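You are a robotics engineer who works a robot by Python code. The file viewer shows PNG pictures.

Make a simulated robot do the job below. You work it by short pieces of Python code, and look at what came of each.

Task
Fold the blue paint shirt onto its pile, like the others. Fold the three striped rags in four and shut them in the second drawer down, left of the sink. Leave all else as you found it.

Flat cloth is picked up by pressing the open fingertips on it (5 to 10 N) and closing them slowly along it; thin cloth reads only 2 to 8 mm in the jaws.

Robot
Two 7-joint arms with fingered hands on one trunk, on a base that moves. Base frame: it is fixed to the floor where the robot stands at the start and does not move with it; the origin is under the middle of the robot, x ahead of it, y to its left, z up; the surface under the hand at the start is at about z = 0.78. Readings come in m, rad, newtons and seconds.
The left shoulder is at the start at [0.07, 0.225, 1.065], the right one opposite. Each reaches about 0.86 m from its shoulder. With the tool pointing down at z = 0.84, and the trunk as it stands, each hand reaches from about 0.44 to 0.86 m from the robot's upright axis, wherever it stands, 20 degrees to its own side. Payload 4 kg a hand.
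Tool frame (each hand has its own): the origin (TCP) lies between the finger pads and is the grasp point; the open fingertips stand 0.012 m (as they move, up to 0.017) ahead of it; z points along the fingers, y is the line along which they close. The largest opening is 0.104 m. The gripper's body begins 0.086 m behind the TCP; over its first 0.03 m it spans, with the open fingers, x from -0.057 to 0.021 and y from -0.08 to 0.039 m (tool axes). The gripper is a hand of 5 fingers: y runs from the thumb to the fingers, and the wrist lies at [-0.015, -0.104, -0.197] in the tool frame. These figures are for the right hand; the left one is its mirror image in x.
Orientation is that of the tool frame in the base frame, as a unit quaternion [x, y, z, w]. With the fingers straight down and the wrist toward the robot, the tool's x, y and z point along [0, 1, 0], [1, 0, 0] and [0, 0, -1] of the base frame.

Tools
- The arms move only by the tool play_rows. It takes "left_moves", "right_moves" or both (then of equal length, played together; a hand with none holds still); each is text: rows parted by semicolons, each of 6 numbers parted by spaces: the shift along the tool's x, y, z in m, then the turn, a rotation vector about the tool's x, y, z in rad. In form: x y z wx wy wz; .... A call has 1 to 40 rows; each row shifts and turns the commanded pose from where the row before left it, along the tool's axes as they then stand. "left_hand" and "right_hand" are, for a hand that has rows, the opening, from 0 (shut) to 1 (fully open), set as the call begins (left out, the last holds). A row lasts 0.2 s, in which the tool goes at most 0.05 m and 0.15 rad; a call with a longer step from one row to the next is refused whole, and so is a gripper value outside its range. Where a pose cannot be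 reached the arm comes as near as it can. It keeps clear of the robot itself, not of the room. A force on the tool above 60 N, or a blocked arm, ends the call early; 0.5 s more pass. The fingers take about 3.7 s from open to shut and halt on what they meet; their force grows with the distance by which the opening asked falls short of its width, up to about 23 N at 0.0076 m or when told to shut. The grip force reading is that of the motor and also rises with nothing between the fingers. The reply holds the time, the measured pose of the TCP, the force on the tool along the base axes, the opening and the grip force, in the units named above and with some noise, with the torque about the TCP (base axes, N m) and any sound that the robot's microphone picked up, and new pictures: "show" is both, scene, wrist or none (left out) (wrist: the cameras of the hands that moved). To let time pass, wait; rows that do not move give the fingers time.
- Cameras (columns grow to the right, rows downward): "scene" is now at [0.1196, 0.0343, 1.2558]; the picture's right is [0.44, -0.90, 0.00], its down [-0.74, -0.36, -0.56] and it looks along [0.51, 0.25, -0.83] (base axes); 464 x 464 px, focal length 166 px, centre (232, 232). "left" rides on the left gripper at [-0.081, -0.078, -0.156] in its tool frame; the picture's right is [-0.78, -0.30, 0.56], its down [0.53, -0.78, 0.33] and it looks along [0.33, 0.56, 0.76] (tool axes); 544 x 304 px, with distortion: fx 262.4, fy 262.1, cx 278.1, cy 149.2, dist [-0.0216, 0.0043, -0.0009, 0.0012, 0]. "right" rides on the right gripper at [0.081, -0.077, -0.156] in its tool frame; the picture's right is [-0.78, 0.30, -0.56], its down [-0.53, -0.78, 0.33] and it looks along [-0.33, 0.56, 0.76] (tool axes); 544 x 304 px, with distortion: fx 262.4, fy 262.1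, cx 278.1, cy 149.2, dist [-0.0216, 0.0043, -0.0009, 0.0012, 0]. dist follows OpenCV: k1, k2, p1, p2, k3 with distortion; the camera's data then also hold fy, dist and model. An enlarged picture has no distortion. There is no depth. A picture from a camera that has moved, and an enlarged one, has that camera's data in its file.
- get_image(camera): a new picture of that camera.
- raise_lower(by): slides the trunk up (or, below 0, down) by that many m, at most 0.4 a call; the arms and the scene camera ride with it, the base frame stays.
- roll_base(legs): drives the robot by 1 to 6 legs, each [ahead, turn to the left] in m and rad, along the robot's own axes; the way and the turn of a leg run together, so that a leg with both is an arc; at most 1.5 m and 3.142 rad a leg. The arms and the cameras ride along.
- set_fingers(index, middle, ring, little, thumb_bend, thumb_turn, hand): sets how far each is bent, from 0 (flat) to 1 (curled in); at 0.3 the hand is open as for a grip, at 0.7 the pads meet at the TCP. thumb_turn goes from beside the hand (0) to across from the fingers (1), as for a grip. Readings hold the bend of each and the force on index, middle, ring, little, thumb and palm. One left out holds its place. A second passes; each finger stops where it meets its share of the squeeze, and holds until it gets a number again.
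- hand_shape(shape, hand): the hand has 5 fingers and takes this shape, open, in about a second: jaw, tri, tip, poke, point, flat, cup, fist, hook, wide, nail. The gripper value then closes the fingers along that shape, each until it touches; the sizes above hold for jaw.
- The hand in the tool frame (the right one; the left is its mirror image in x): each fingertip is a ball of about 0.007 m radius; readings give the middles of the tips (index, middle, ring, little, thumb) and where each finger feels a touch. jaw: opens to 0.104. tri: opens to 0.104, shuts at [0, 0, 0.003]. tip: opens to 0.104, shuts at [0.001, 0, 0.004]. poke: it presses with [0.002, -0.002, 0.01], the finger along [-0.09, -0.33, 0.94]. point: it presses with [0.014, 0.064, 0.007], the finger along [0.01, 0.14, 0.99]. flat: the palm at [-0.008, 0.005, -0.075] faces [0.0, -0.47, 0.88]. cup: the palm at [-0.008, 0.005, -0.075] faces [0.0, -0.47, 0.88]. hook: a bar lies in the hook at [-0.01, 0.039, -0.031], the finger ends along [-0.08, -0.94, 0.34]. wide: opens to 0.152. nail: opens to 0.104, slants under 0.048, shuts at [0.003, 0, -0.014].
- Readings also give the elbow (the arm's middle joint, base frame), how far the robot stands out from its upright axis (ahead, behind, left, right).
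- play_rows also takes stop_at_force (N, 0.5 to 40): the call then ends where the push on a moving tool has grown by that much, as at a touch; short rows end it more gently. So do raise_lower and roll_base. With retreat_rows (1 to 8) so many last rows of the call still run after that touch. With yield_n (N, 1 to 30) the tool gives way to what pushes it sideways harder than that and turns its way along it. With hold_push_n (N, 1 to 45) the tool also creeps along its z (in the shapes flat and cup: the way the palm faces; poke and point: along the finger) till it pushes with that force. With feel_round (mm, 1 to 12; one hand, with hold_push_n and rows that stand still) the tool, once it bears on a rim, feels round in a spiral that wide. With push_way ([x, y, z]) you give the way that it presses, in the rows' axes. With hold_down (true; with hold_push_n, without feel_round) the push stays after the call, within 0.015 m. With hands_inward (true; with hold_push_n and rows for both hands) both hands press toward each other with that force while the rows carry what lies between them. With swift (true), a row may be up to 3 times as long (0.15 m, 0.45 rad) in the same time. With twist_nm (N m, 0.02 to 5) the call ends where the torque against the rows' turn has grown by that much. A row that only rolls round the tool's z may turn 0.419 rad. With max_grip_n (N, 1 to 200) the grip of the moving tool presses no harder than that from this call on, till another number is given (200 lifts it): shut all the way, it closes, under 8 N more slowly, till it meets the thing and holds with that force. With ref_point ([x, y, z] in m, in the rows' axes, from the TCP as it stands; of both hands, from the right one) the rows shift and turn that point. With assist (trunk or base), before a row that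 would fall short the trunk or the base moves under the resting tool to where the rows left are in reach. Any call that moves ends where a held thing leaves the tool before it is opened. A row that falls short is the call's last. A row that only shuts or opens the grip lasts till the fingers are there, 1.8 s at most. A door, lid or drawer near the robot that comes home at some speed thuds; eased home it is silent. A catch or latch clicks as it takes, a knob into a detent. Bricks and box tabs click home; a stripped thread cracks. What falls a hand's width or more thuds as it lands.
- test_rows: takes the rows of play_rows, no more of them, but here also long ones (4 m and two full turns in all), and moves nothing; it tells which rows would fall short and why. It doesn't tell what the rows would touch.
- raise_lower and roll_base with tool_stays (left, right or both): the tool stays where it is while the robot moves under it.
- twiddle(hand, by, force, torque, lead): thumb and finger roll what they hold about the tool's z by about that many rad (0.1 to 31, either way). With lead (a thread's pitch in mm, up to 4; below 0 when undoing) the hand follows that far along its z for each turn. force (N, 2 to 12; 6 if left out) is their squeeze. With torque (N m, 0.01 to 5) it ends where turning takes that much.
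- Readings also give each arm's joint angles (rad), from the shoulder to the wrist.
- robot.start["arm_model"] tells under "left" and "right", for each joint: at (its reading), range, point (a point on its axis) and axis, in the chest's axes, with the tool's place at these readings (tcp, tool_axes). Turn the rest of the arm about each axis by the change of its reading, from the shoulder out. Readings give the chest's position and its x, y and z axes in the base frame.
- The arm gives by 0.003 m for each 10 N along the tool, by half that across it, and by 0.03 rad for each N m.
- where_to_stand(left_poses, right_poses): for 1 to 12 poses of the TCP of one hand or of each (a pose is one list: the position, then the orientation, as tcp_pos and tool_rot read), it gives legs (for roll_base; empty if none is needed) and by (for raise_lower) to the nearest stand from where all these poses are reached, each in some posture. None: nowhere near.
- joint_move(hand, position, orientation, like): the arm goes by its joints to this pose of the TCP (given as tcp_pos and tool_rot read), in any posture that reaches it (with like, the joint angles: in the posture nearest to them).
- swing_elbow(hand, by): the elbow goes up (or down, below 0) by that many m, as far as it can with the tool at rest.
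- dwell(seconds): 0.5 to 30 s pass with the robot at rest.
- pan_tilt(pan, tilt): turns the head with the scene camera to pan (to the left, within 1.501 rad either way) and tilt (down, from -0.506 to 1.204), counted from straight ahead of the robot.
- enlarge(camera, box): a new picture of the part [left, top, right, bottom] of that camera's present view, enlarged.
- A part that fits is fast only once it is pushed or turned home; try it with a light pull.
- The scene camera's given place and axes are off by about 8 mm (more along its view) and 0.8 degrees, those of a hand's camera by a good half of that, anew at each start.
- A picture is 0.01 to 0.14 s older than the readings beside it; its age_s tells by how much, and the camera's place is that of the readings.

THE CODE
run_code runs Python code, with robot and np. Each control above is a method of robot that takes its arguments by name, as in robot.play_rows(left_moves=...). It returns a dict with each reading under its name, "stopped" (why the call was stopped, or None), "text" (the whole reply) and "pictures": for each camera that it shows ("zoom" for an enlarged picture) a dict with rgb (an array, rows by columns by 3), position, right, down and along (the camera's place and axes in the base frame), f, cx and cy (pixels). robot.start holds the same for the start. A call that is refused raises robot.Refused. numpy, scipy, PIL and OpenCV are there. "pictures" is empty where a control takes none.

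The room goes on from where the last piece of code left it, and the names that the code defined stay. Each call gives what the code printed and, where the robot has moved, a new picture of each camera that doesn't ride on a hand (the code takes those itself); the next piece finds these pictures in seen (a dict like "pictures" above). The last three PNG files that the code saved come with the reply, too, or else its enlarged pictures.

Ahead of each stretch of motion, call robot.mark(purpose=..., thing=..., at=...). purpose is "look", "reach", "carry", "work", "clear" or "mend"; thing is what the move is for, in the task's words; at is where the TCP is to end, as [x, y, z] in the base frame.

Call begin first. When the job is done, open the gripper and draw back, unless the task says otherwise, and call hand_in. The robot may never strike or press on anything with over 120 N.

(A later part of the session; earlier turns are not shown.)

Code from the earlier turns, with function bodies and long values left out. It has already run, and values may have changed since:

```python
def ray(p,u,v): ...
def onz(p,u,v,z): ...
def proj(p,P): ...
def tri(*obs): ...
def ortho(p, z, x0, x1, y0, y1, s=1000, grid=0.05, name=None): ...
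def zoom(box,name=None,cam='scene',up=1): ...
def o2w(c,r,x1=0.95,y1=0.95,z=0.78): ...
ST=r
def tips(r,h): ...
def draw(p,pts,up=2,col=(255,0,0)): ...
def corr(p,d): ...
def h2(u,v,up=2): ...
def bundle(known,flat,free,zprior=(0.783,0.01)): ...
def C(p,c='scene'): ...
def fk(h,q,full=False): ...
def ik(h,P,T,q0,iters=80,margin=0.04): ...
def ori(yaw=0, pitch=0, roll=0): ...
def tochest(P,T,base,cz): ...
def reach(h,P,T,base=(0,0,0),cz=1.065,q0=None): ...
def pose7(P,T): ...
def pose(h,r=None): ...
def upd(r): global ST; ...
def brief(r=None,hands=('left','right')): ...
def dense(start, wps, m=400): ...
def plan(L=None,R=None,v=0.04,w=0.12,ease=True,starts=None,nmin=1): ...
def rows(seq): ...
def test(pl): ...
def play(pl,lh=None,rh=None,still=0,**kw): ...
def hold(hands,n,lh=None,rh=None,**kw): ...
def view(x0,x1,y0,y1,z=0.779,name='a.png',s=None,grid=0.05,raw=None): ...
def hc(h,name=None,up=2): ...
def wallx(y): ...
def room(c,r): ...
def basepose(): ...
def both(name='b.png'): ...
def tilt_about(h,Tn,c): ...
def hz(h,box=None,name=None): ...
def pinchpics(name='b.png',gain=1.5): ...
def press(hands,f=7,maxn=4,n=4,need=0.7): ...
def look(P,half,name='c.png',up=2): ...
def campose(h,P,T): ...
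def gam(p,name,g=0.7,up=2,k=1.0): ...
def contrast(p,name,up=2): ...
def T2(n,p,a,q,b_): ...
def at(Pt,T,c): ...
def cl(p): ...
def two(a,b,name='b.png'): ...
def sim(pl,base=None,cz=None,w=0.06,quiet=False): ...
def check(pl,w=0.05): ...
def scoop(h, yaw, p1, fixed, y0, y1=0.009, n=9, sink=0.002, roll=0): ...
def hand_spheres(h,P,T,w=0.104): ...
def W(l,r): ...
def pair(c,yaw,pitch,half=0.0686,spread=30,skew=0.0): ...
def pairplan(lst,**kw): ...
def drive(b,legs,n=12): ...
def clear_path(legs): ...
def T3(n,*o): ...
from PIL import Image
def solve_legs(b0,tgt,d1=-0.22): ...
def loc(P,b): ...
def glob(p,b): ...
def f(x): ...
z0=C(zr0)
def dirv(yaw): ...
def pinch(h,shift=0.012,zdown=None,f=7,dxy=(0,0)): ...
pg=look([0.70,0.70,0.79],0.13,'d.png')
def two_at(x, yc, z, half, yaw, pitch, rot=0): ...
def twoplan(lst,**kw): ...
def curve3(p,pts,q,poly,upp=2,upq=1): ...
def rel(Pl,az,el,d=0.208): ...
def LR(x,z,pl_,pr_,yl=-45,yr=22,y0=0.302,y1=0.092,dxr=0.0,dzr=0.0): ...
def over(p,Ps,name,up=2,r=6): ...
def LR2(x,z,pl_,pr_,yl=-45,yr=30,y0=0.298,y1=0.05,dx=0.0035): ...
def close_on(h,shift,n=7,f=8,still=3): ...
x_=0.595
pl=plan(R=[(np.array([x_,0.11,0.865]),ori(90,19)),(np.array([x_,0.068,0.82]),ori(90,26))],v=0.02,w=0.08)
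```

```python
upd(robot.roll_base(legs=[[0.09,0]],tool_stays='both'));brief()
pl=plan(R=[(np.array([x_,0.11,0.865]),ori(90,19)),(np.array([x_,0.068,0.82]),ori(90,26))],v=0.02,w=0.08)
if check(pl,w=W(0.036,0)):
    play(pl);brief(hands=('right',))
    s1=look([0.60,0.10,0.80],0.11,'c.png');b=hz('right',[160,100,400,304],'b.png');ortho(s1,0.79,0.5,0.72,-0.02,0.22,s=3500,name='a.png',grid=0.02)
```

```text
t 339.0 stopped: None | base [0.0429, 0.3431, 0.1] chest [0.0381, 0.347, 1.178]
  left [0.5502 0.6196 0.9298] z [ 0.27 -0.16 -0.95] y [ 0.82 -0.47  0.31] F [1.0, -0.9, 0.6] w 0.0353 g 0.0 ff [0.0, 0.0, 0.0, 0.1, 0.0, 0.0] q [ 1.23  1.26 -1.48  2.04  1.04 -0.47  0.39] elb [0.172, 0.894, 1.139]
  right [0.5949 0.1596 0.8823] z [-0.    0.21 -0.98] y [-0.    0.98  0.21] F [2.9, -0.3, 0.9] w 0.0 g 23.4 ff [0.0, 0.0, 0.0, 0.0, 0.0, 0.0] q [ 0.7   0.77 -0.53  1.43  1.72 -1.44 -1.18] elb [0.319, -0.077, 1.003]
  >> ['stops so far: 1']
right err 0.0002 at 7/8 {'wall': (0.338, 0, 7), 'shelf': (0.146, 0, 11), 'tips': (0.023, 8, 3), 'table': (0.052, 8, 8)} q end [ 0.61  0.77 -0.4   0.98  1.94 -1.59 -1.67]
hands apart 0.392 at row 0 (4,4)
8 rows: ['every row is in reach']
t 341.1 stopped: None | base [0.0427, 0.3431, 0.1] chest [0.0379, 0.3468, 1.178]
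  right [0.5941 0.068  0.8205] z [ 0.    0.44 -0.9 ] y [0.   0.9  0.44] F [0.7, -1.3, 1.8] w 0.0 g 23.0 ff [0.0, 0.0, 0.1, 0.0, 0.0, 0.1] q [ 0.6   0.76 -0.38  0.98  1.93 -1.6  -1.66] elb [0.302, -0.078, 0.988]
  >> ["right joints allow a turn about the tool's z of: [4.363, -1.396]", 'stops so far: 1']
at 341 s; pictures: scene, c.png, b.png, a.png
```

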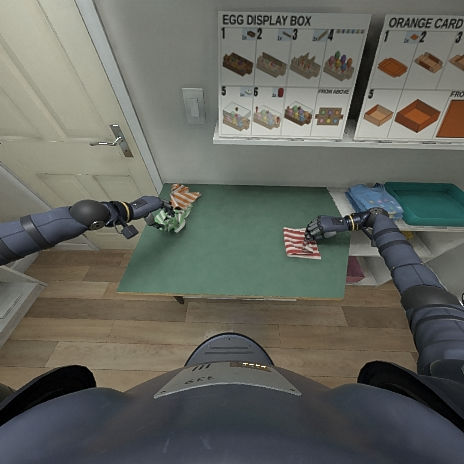

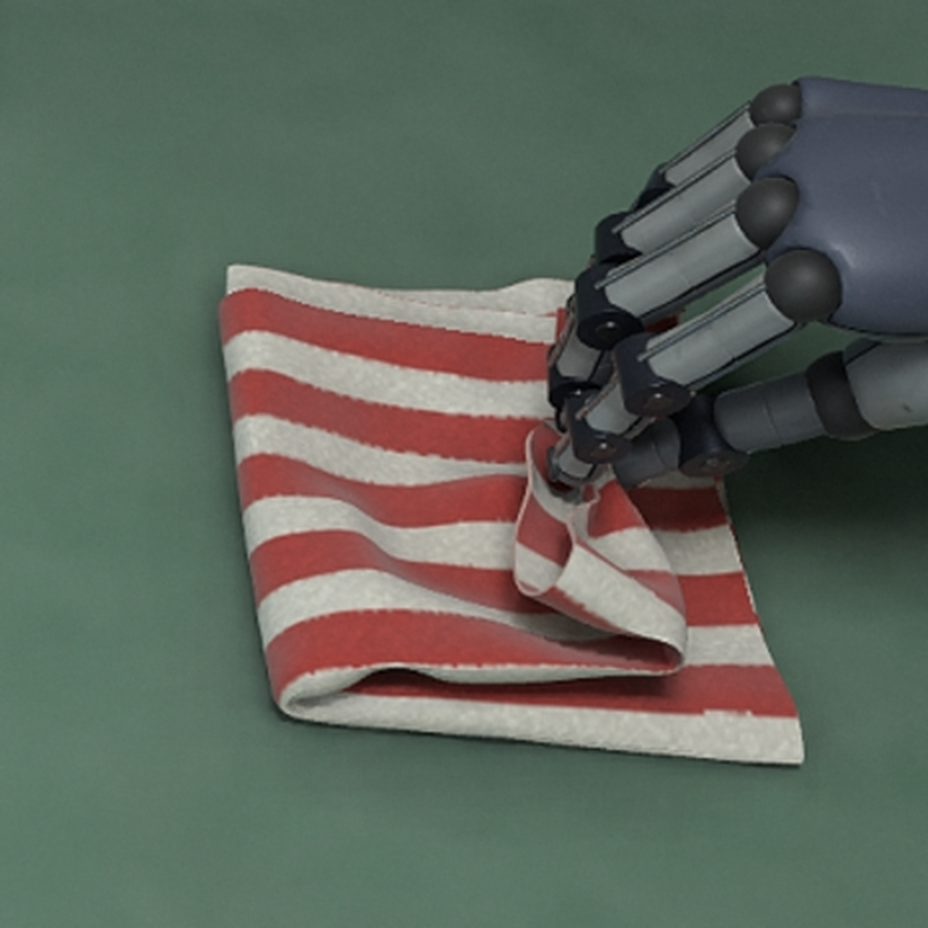

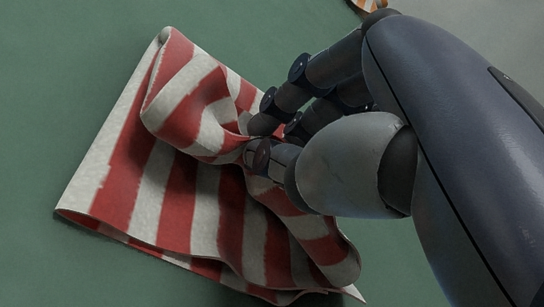

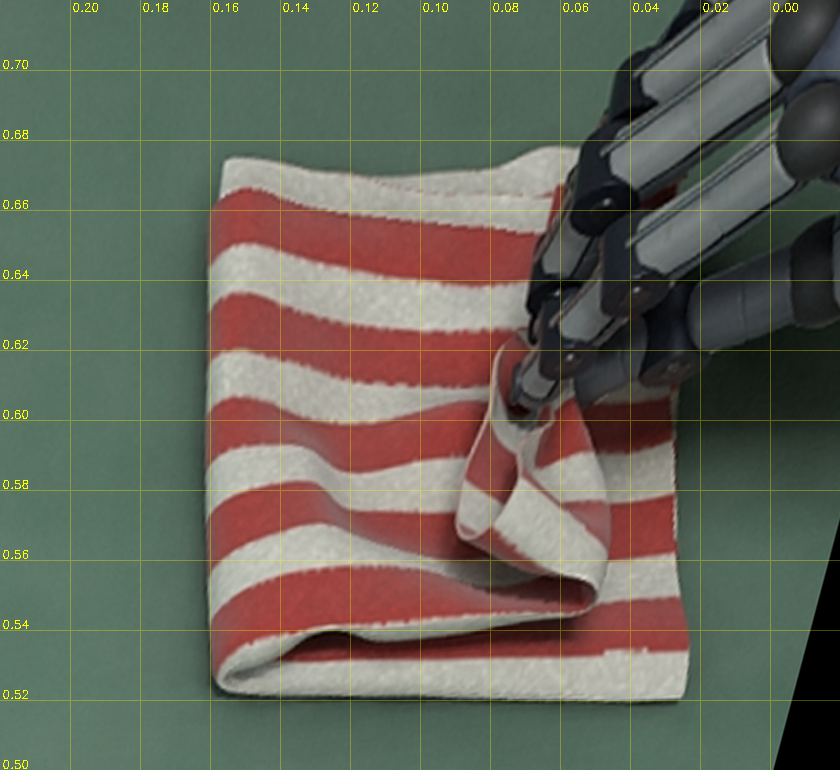

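```python
robot.mark(purpose='clear',thing='red striped rag',at=[0.585,0.10,0.835])
pl=plan(R=[(np.array([0.591,0.073,0.818]),ori(90,22)),(np.array([0.590,0.076,0.822]),ori(90,18)),(np.array([0.585,0.095,0.845]),ori(88,10))],v=0.007,w=0.08)
if check(pl,w=W(0.036,0.03)):
    play(pl,rh=0.28,still=1);brief(hands=('right',))
    s1=look([0.60,0.09,0.80],0.10,'c.png');b=hz('right',[160,100,400,304],'b.png');ortho(s1,0.79,0.5,0.72,-0.02,0.22,s=3500,name='a.png',grid=0.02)
```

```text
right err 0.0002 at 8/8 {'wall': (0.345, 0, 7), 'shelf': (0.173, 8, 11), 'tips': (0.016, 1, 3), 'table': (0.052, 0, 8)} q end [ 0.59  0.85 -0.47  1.37  1.74 -1.44 -1.31]
hands apart 0.453 at row 8 (4,4)
8 rows: ['every row is in reach']
t 343.0 stopped: None | base [0.0427, 0.3431, 0.1] chest [0.0378, 0.3468, 1.1778]
  right [0.5853 0.0951 0.845 ] z [ 0.01  0.17 -0.99] y [0.03 0.99 0.17] F [1.4, -0.8, 3.0] w 0.0307 g 0.2 ff [0.0, 0.0, 0.0, 0.0, 0.0, 0.1] q [ 0.6   0.86 -0.49  1.37  1.75 -1.43 -1.31] elb [0.291, -0.101, 1.005]
  >> ["right joints allow a turn about the tool's z of: [3.84, -1.92]", 'stops so far: 1']
at 343 s; pictures: scene, c.png, b.png, a.png
```

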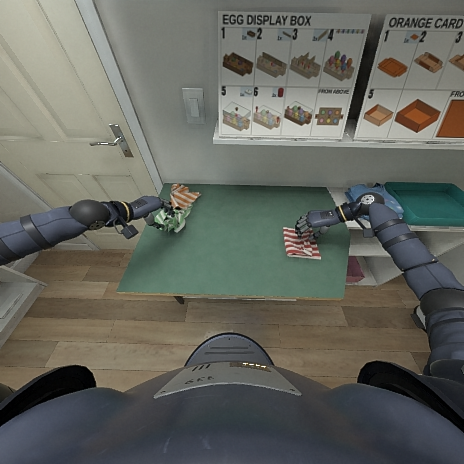

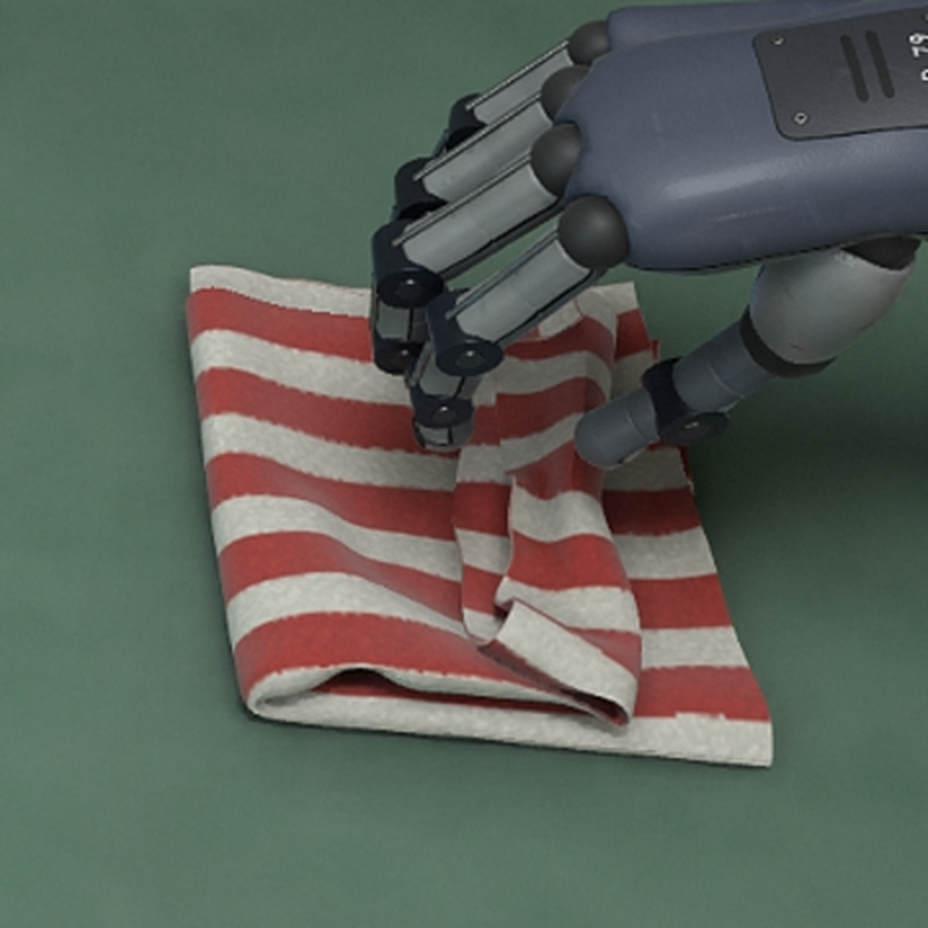

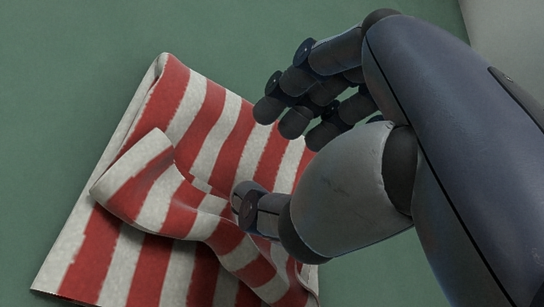

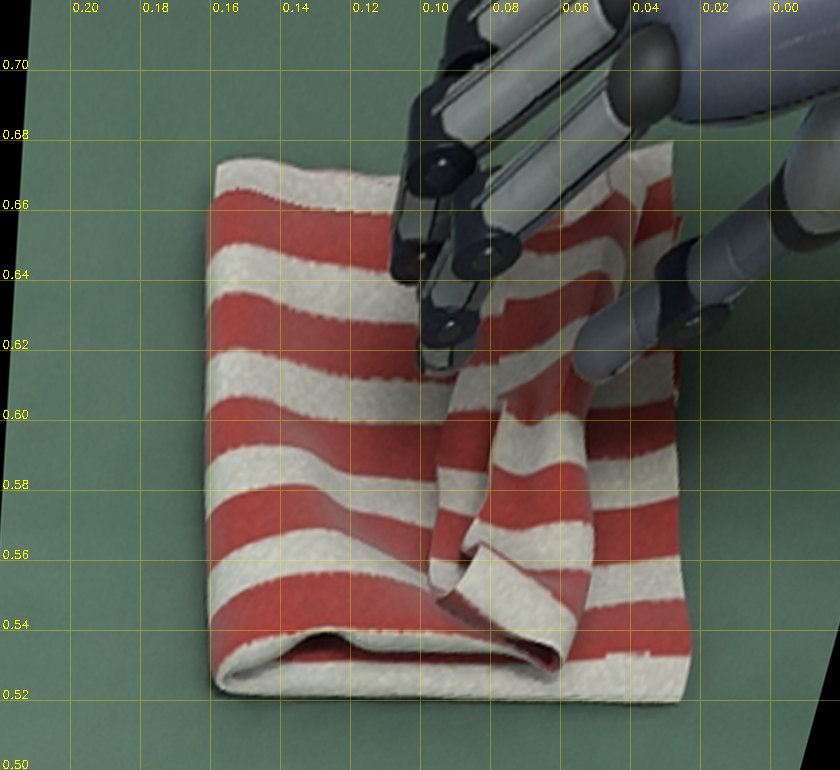

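```python
cf=[0,0.023,0.004];Tb=ori(90,-14)
pl=plan(R=[at([0.568,0.116,0.815],ori(90,-8),cf),at([0.566,0.108,0.7995],Tb,cf),at([0.566,0.07,0.799],Tb,cf),at([0.566,0.01,0.80],Tb,cf),at([0.566,-0.012,0.815],ori(88,-8),cf),at([0.56,-0.02,0.86],ori(80,4),cf)],v=0.016,w=0.09)
if check(pl,w=W(0.036,0.03)):
    robot.mark(purpose='work',thing='red striped rag',at=[0.56,-0.04,0.86])
    play(pl);brief(hands=('right',))
    s1=look([0.60,0.09,0.80],0.10,'c.png');b=hz('right',[100,20,400,304],'b.png');ortho(s1,0.79,0.5,0.72,-0.02,0.22,s=3500,name='a.png',grid=0.02)
```

```text
right err 0.0002 at 6/17 {'wall': (0.351, 0, 7), 'shelf': (0.173, 0, 11), 'tips': (0.01, 6, 0), 'table': (0.038, 8, 4)} q end [ 0.48  1.14 -0.42  1.33  1.88 -1.43 -1.4 ]
hands apart 0.438 at row 4 (4,6)
17 rows: ['every row is in reach']
t 346.7 stopped: None | base [0.0427, 0.3431, 0.1] chest [0.0377, 0.3468, 1.1778]
  right [ 0.5563 -0.0429  0.8621] z [ 0.01  0.07 -1.  ] y [0.18 0.98 0.07] F [0.5, -1.3, 2.1] w 0.0307 g 0.1 ff [0.0, 0.0, 0.0, 0.0, 0.0, 0.0] q [ 0.47  1.12 -0.39  1.33  1.86 -1.44 -1.4 ] elb [0.24, -0.156, 1.053]
  >> ["right joints allow a turn about the tool's z of: [3.84, -1.92]", 'stops so far: 1']
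at 347 s; pictures: scene, c.png, b.png, a.png
```

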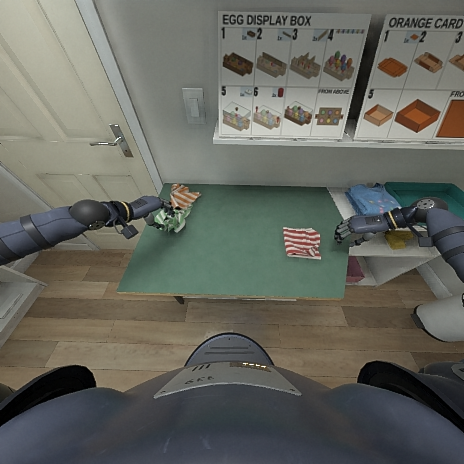

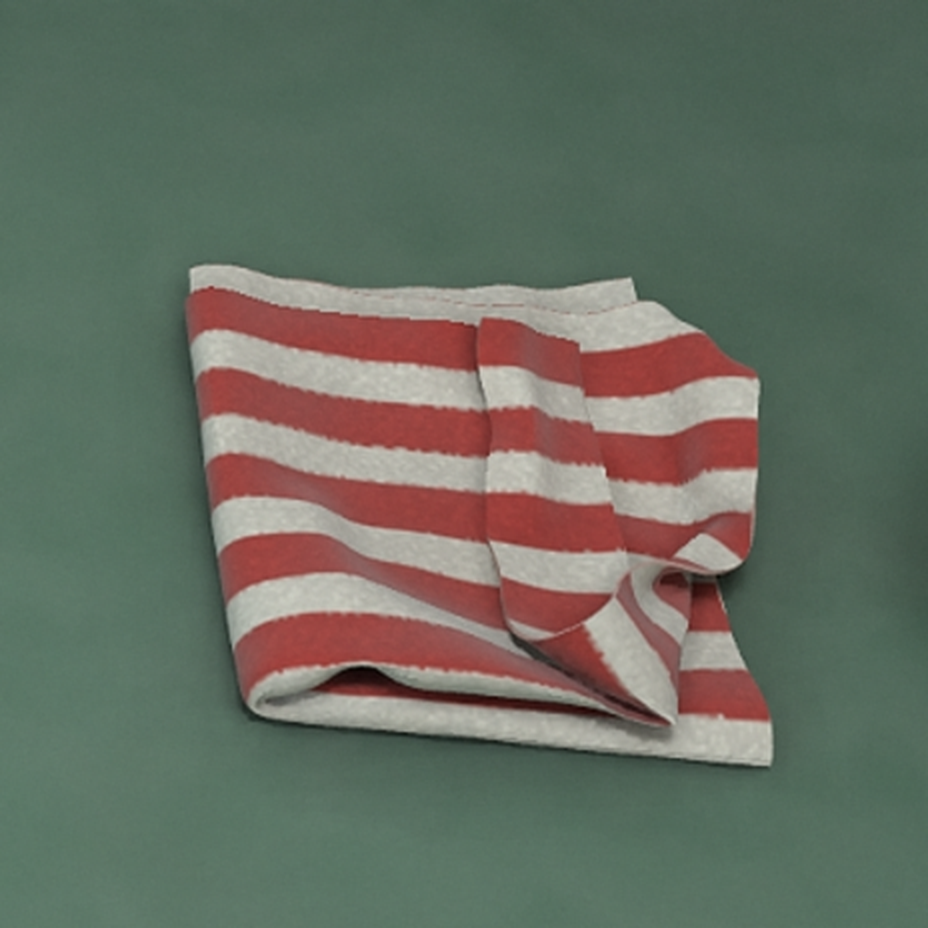

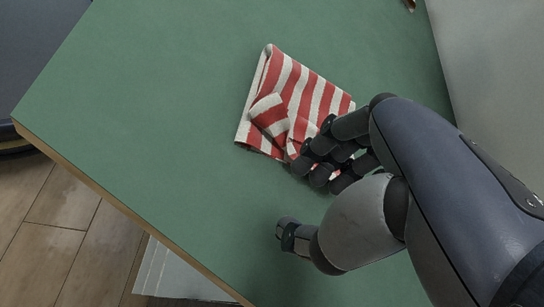

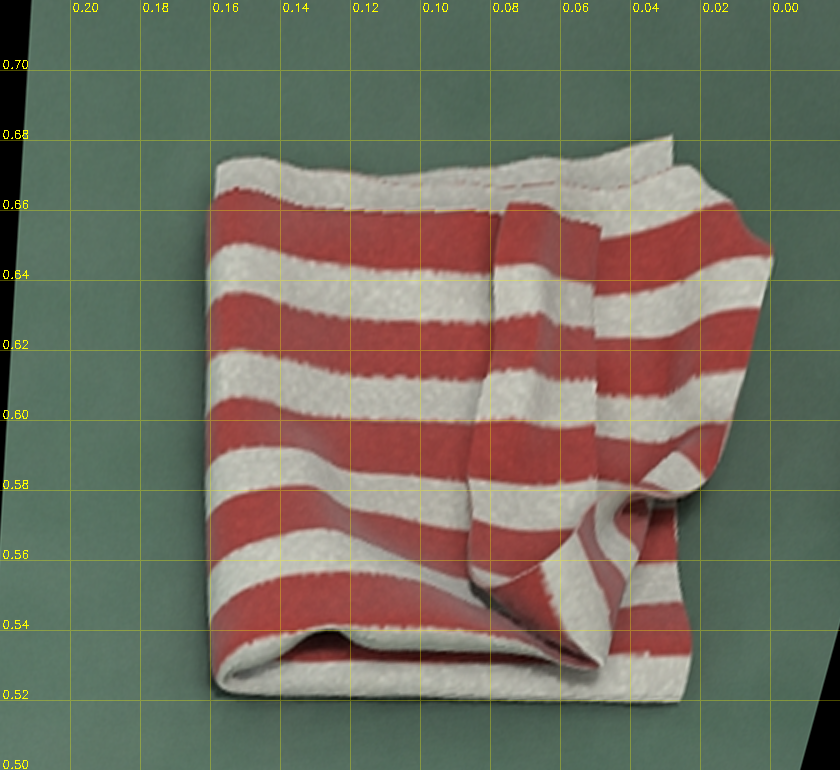

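```python
pl=plan(R=[at([0.562,0.06,0.845],ori(86,-4),cf),at([0.562,0.104,0.815],ori(88,-10),cf),at([0.562,0.098,0.7975],Tb,cf),at([0.560,0.06,0.7975],Tb,cf),at([0.553,0.005,0.798],Tb,cf),at([0.55,-0.015,0.812],ori(88,-8),cf),at([0.545,-0.02,0.86],ori(80,4),cf)],v=0.018,w=0.09)
if check(pl,w=W(0.036,0.03)):
    play(pl);brief(hands=('right',))
    s1=look([0.60,0.09,0.80],0.10,'c.png');ortho(s1,0.79,0.5,0.72,-0.02,0.22,s=3500,name='a.png',grid=0.02)
```

```text
right err 0.0001 at 19/20 {'wall': (0.373, 9, 7), 'shelf': (0.186, 8, 11), 'tips': (0.009, 13, 0), 'table': (0.037, 12, 4)} q end [ 0.41  1.19 -0.4   1.4   1.92 -1.39 -1.4 ]
hands apart 0.448 at row 9 (4,6)
20 rows: ['every row is in reach']
t 351.1 stopped: None | base [0.0427, 0.3431, 0.1] chest [0.0378, 0.3468, 1.1789]
  right [ 0.5407 -0.0432  0.862 ] z [ 0.01  0.07 -1.  ] y [0.17 0.98 0.07] F [-0.2, -1.6, 2.6] w 0.0307 g 0.1 ff [0.0, 0.0, 0.0, 0.0, 0.1, 0.1] q [ 0.4   1.18 -0.39  1.4   1.92 -1.39 -1.4 ] elb [0.225, -0.166, 1.066]
  >> ["right joints allow a turn about the tool's z of: [0.873, -1.92]", 'stops so far: 1']
at 351 s; pictures: scene, c.png, a.png
```

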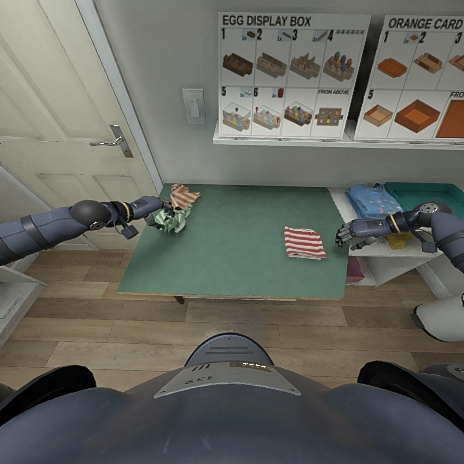

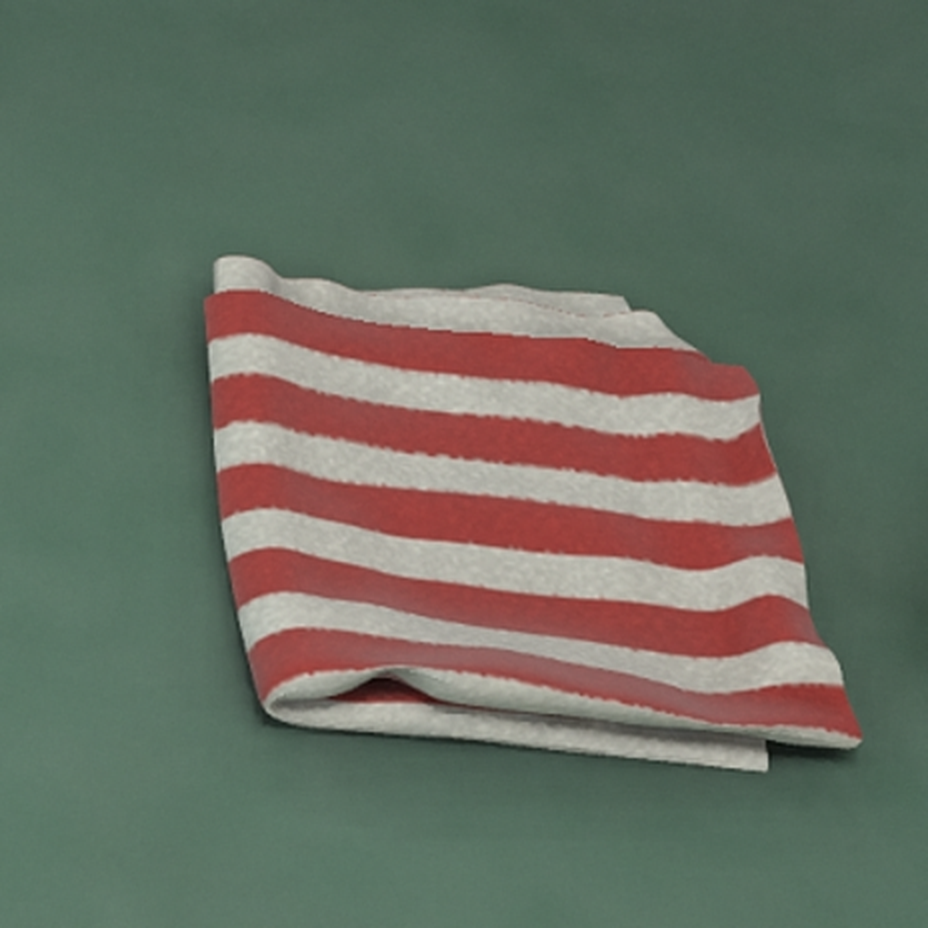

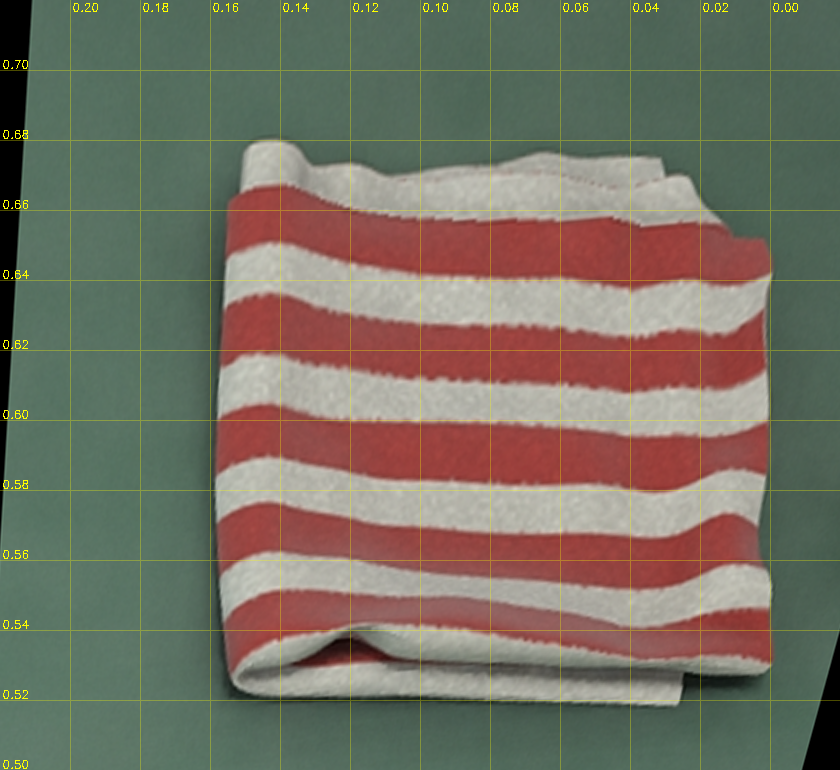

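```python
pl=plan(R=[(np.array([0.575,0.05,0.845]),ori(84,2)),(np.array([0.582,0.092,0.82]),ori(86,1)),(np.array([0.582,0.094,0.803]),ori(86,1))],v=0.03,w=0.09)
if check(pl,w=W(0.036,0.04)):
    robot.mark(purpose='work',thing='red striped rag',at=[0.582,0.114,0.80])
    play(pl,rh=0.38)
    press(['right'],f=3,n=3,maxn=2,need=0.5);brief(hands=('right',))
    P,T=pose('right')
    play({'right':[(P+[0,0.021*i/4,0],T) for i in range(5)]},hold_push_n=3);brief(hands=('right',))
    s1=look([0.60,0.09,0.80],0.10,'c.png');ortho(s1,0.79,0.5,0.72,-0.02,0.22,s=3500,name='a.png',grid=0.02);b=hz('right',[120,60,400,304],'b.png')
```

```text
right err 0.0003 at 7/7 {'wall': (0.352, 6, 7), 'shelf': (0.179, 5, 11), 'tips': (0.009, 7, 3), 'table': (0.045, 7, 4)} q end [ 0.6   0.86 -0.61  1.4   1.61 -1.34 -1.24]
hands apart 0.452 at row 6 (0,4)
7 rows: ['every row is in reach']
t 354.0 stopped: None | base [0.0427, 0.3431, 0.1] chest [0.038, 0.3468, 1.1781]
  right [0.5815 0.0947 0.8019] z [-0.01  0.02 -1.  ] y [0.07 1.   0.02] F [-1.5, -0.5, 2.2] w 0.0403 g 0.1 ff [0.1, 0.1, 0.0, 0.1, 0.1, 0.0] q [ 0.61  0.87 -0.62  1.4   1.63 -1.34 -1.24] elb [0.292, -0.1, 1.005]
  >> ["right joints allow a turn about the tool's z of: [3.316, -2.094]", 'stops so far: 1']
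t 355.2 stopped: None | base [0.0427, 0.3431, 0.1] chest [0.0379, 0.347, 1.1781]
  right [0.5812 0.1153 0.8015] z [-0.01  0.02 -1.  ] y [0.07 1.   0.02] F [1.9, -1.7, 2.0] w 0.0403 g 0.0 ff [0.0, 0.0, 0.0, 0.1, 0.0, 0.0] q [ 0.62  0.84 -0.63  1.42  1.6  -1.32 -1.19] elb [0.296, -0.094, 1.0]
  >> ["right joints allow a turn about the tool's z of: [2.618, -2.094]", 'stops so far: 1']
at 355 s; pictures: scene, c.png, a.png, b.png
```

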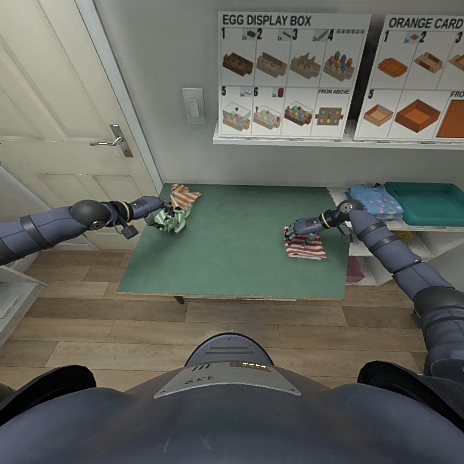

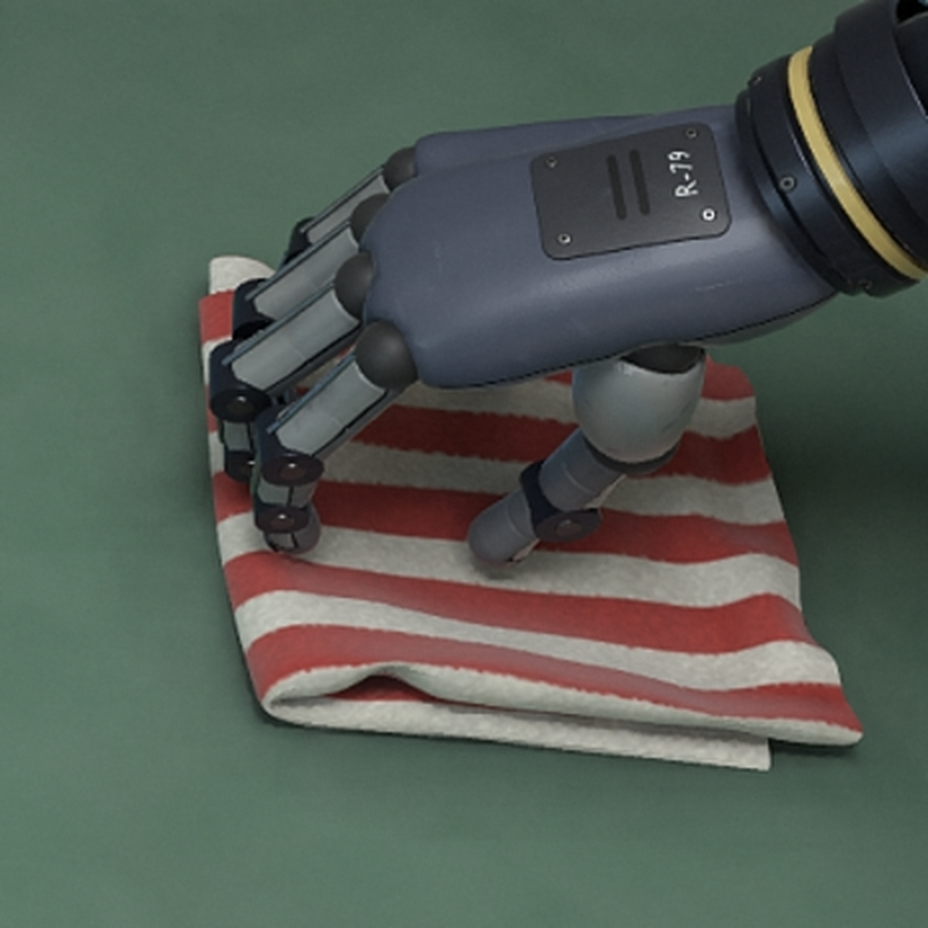

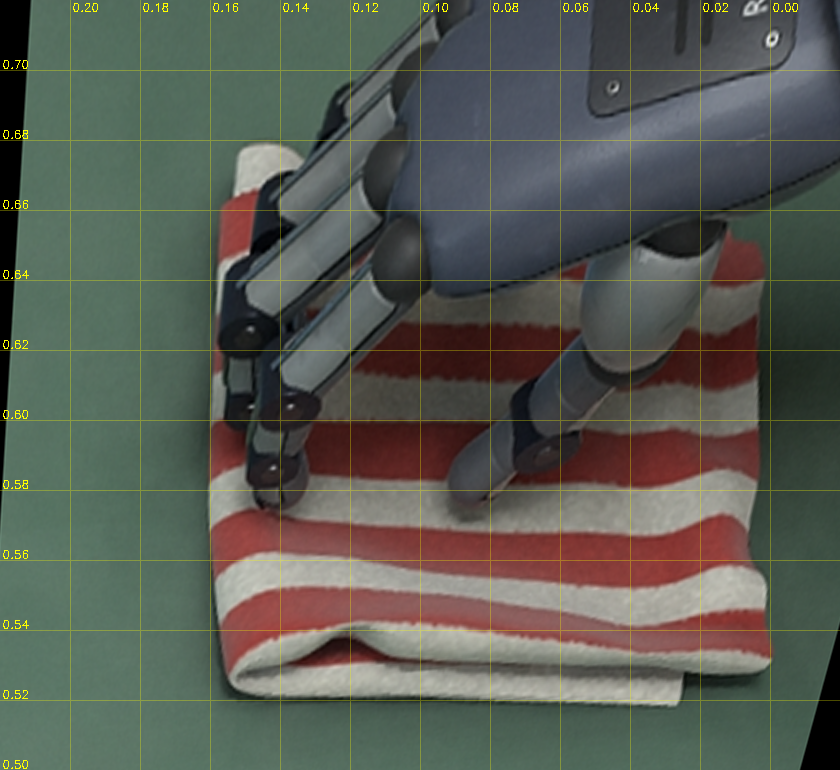

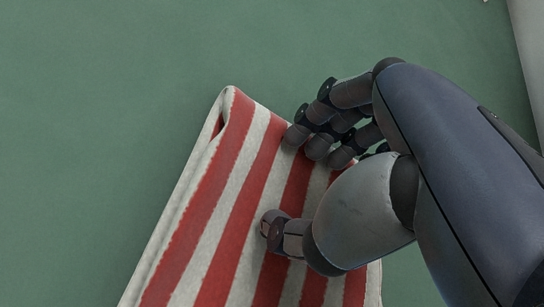

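```python
play(plan(R=[(np.array([0.582,0.108,0.802]),ori(86,2))],nmin=1,ease=False))
press(['right'],f=6,n=3,maxn=3,need=0.75);brief(hands=('right',))
P,T=pose('right')
play({'right':[(P+[0,0.019*i/5,0],T) for i in range(6)]},hold_push_n=5.5);brief(hands=('right',))
s1=look([0.60,0.09,0.80],0.10,'c.png');ortho(s1,0.79,0.5,0.72,-0.02,0.22,s=3500,name='a.png',grid=0.02);b=hz('right',[120,60,400,304],'b.png')
```

```text
t 358.4 stopped: None | base [0.0427, 0.3431, 0.1] chest [0.0373, 0.3471, 1.1781]
  right [0.5821 0.1086 0.795 ] z [ 0.    0.03 -1.  ] y [0.07 1.   0.03] F [2.6, -2.1, 6.6] w 0.0403 g 0.0 ff [0.0, 0.0, 0.1, 0.0, 0.1, 0.1] q [ 0.6   0.84 -0.62  1.4   1.61 -1.31 -1.23] elb [0.293, -0.095, 0.999]
  >> ["right joints allow a turn about the tool's z of: [3.316, -2.094]", 'stops so far: 1']
t 359.9 stopped: None | base [0.0427, 0.3431, 0.1] chest [0.0375, 0.3468, 1.1781]
  right [0.5819 0.1267 0.7955] z [ 0.    0.03 -1.  ] y [0.07 1.   0.03] F [0.7, -2.9, 3.8] w 0.0379 g 0.0 ff [0.0, 0.0, 0.0, 0.1, 0.0, 0.1] q [ 0.61  0.82 -0.64  1.43  1.58 -1.3  -1.18] elb [0.297, -0.089, 0.995]
  >> ["right joints allow a turn about the tool's z of: [3.142, -2.094]", 'stops so far: 1']
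at 360 s; pictures: scene, c.png, a.png, b.png
```

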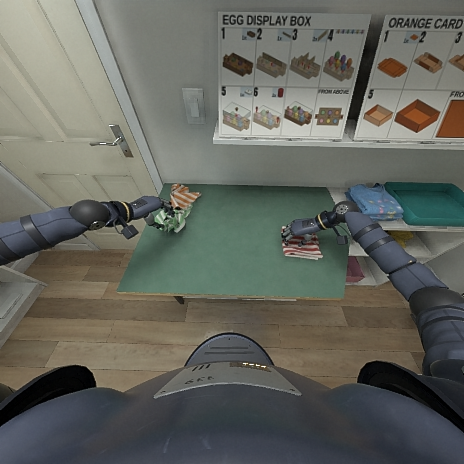

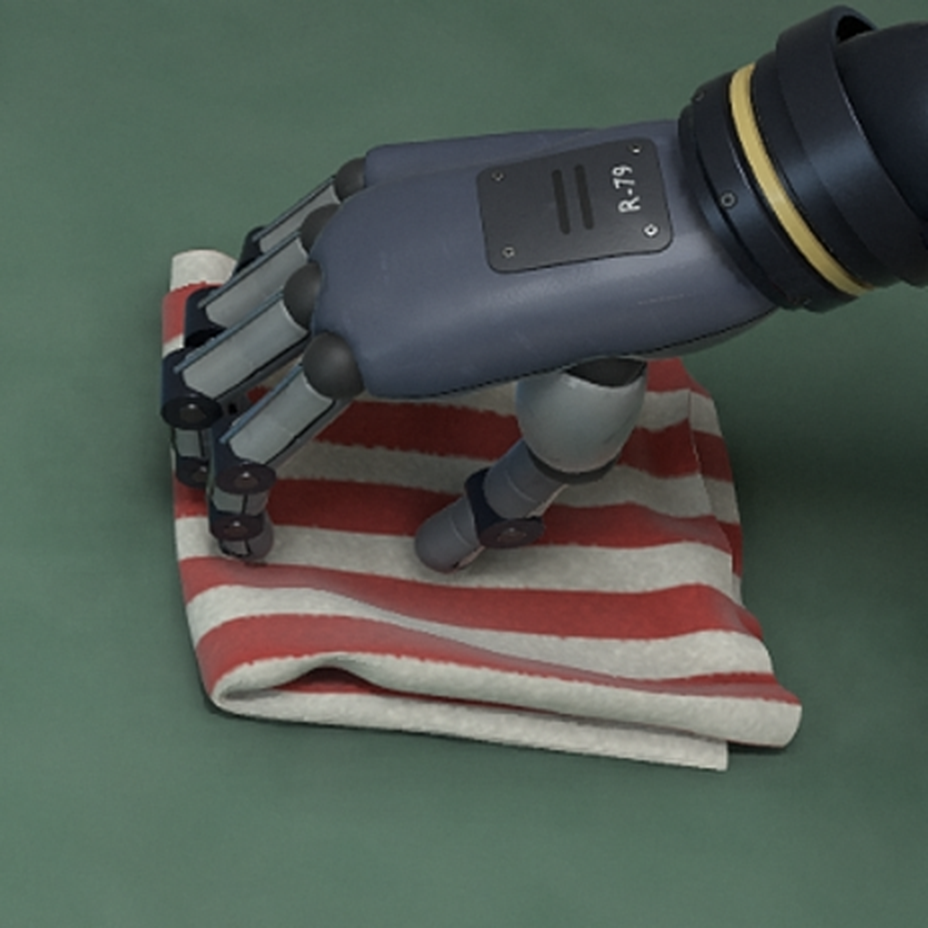

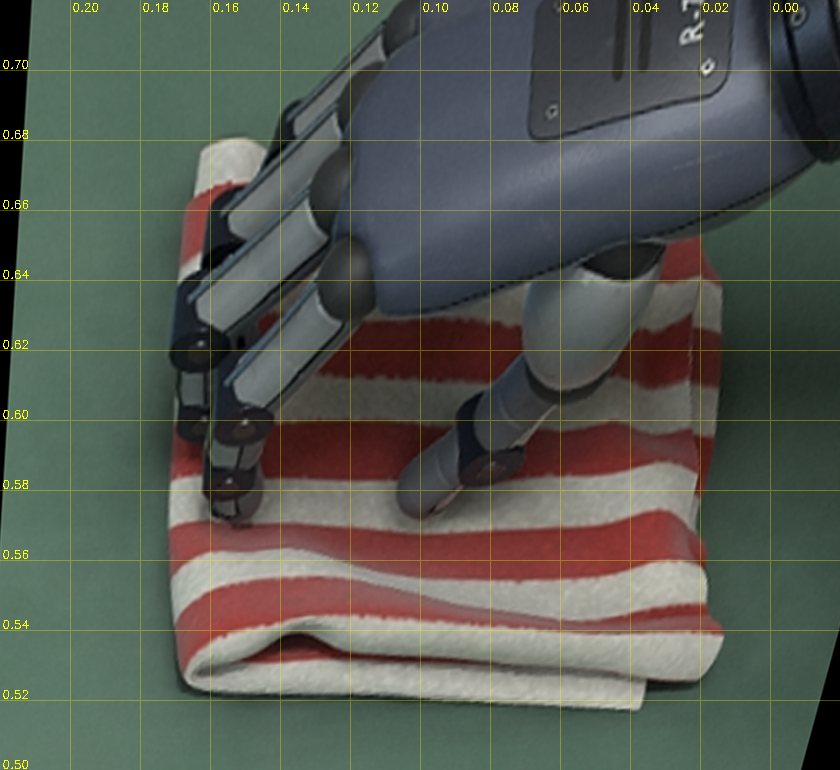

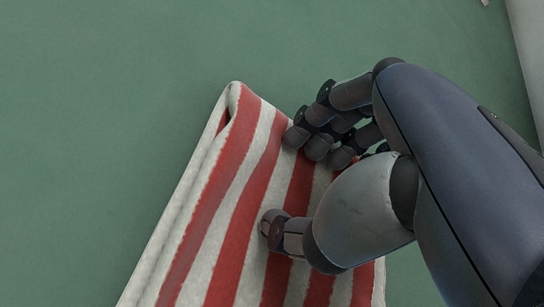

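```python
robot.mark(purpose='clear',thing='red striped rag',at=[0.53,0.17,0.92])
P,T=pose('right')
pl=plan(R=[(P+[0,0,0.03],ori(85,3)),(np.array([0.53,0.17,0.92]),ori(55,14))],v=0.04)
if check(pl,w=W(0.036,0.04)):
    play(pl);brief(hands=('right',))
g1=look([0.67,0.71,0.80],0.11,'c.png');gl=hc('left','a.png');gr=hc('right','b.png')
```

```text
right err 0.0003 at 5/7 {'wall': (0.35, 1, 7), 'shelf': (0.183, 1, 11), 'tips': (0.001, 0, 3), 'table': (0.038, 0, 4)} q end [ 0.33  1.13 -0.41  2.1   1.39 -0.87 -0.27]
hands apart 0.373 at row 7 (4,4)
7 rows: ['every row is in reach']
t 361.9 stopped: None | base [0.0427, 0.3431, 0.1] chest [0.038, 0.3468, 1.1781]
  right [0.5303 0.1705 0.9182] z [ 0.14  0.2  -0.97] y [0.56 0.79 0.25] F [1.1, -0.1, 0.5] w 0.0389 g 0.1 ff [0.0, 0.1, 0.0, 0.0, 0.1, 0.0] q [ 0.31  1.12 -0.39  2.1   1.39 -0.87 -0.27] elb [0.219, -0.157, 1.039]
  >> ["right joints allow a turn about the tool's z of: [1.745, -3.142]", 'stops so far: 1']
at 362 s; pictures: scene, c.png, a.png, b.png
```

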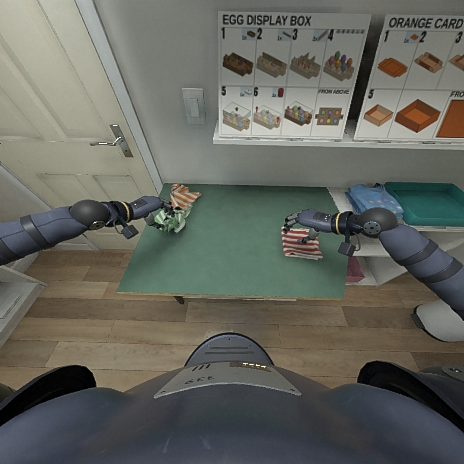

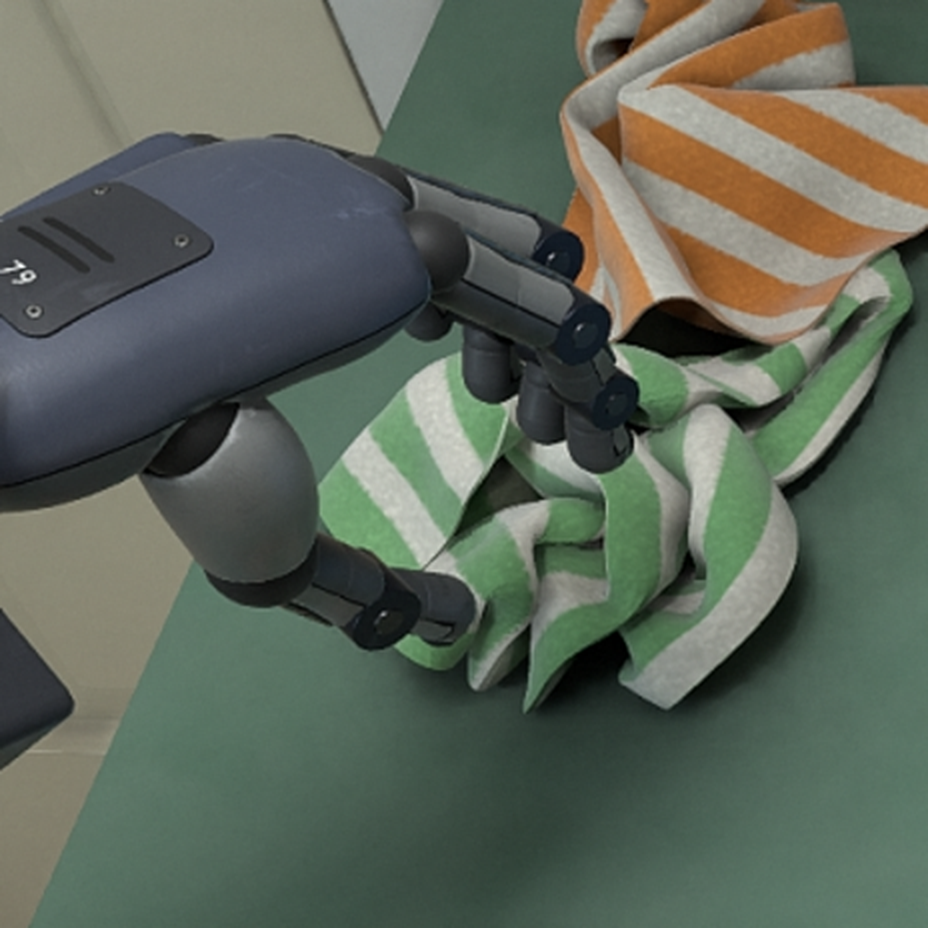

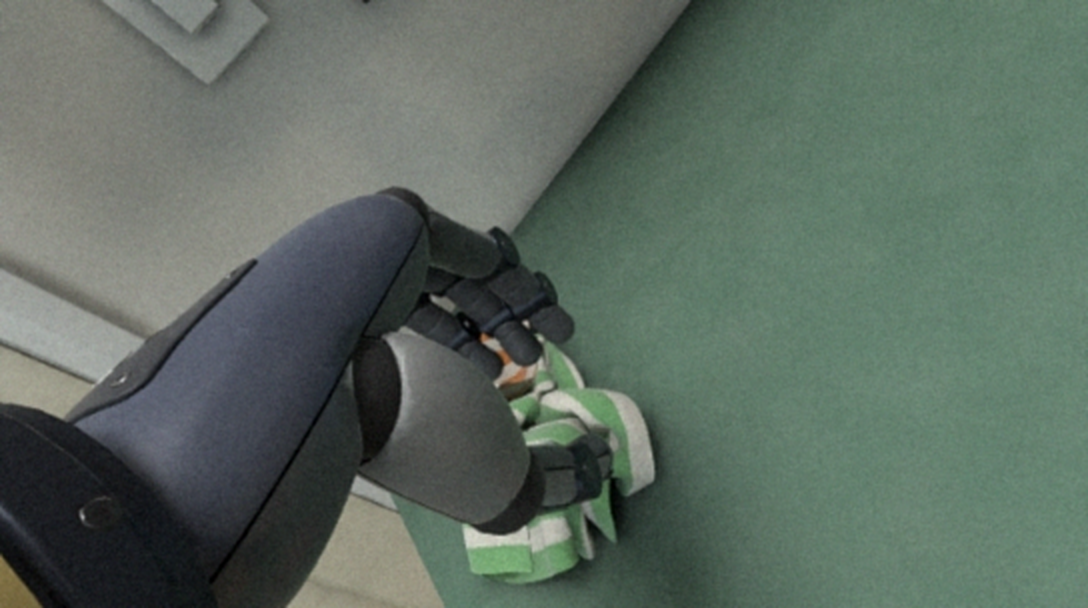

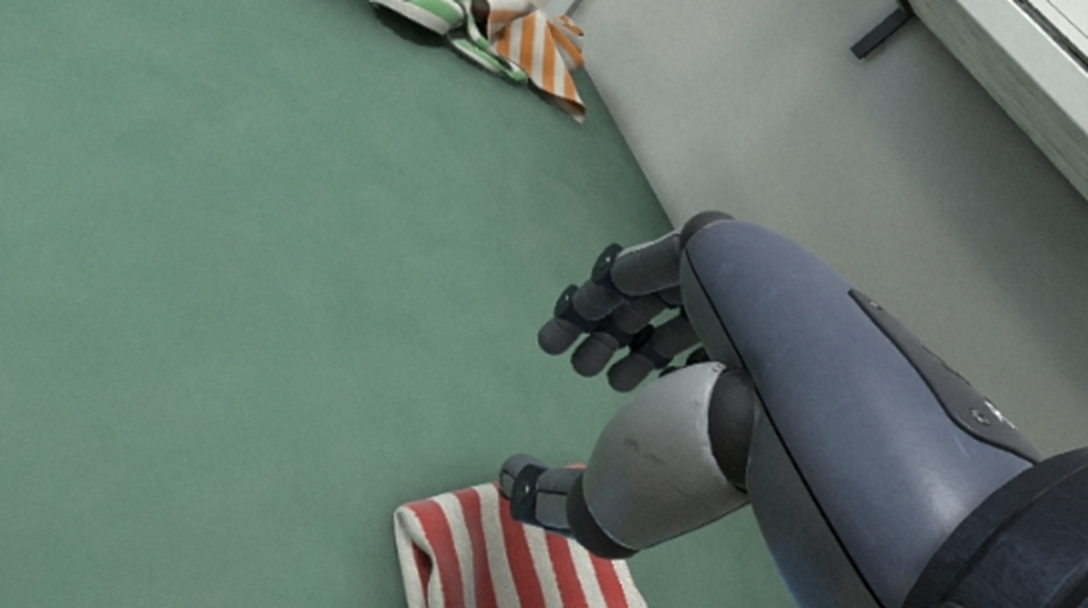

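```python
gl=hz('left',[215,185,345,304]);Image.fromarray(gl['rgb']).resize((1088,608),Image.LANCZOS).save('a.png')
Image.fromarray(pg['rgb'][180:410,100:390]).resize((1160,920),Image.BICUBIC).save('b.png')
Image.fromarray(z0['rgb'][130:260,180:390]).resize((1260,780),Image.BICUBIC).save('c.png')
```

```text
at 362 s; pictures: a.png, b.png, c.png
```

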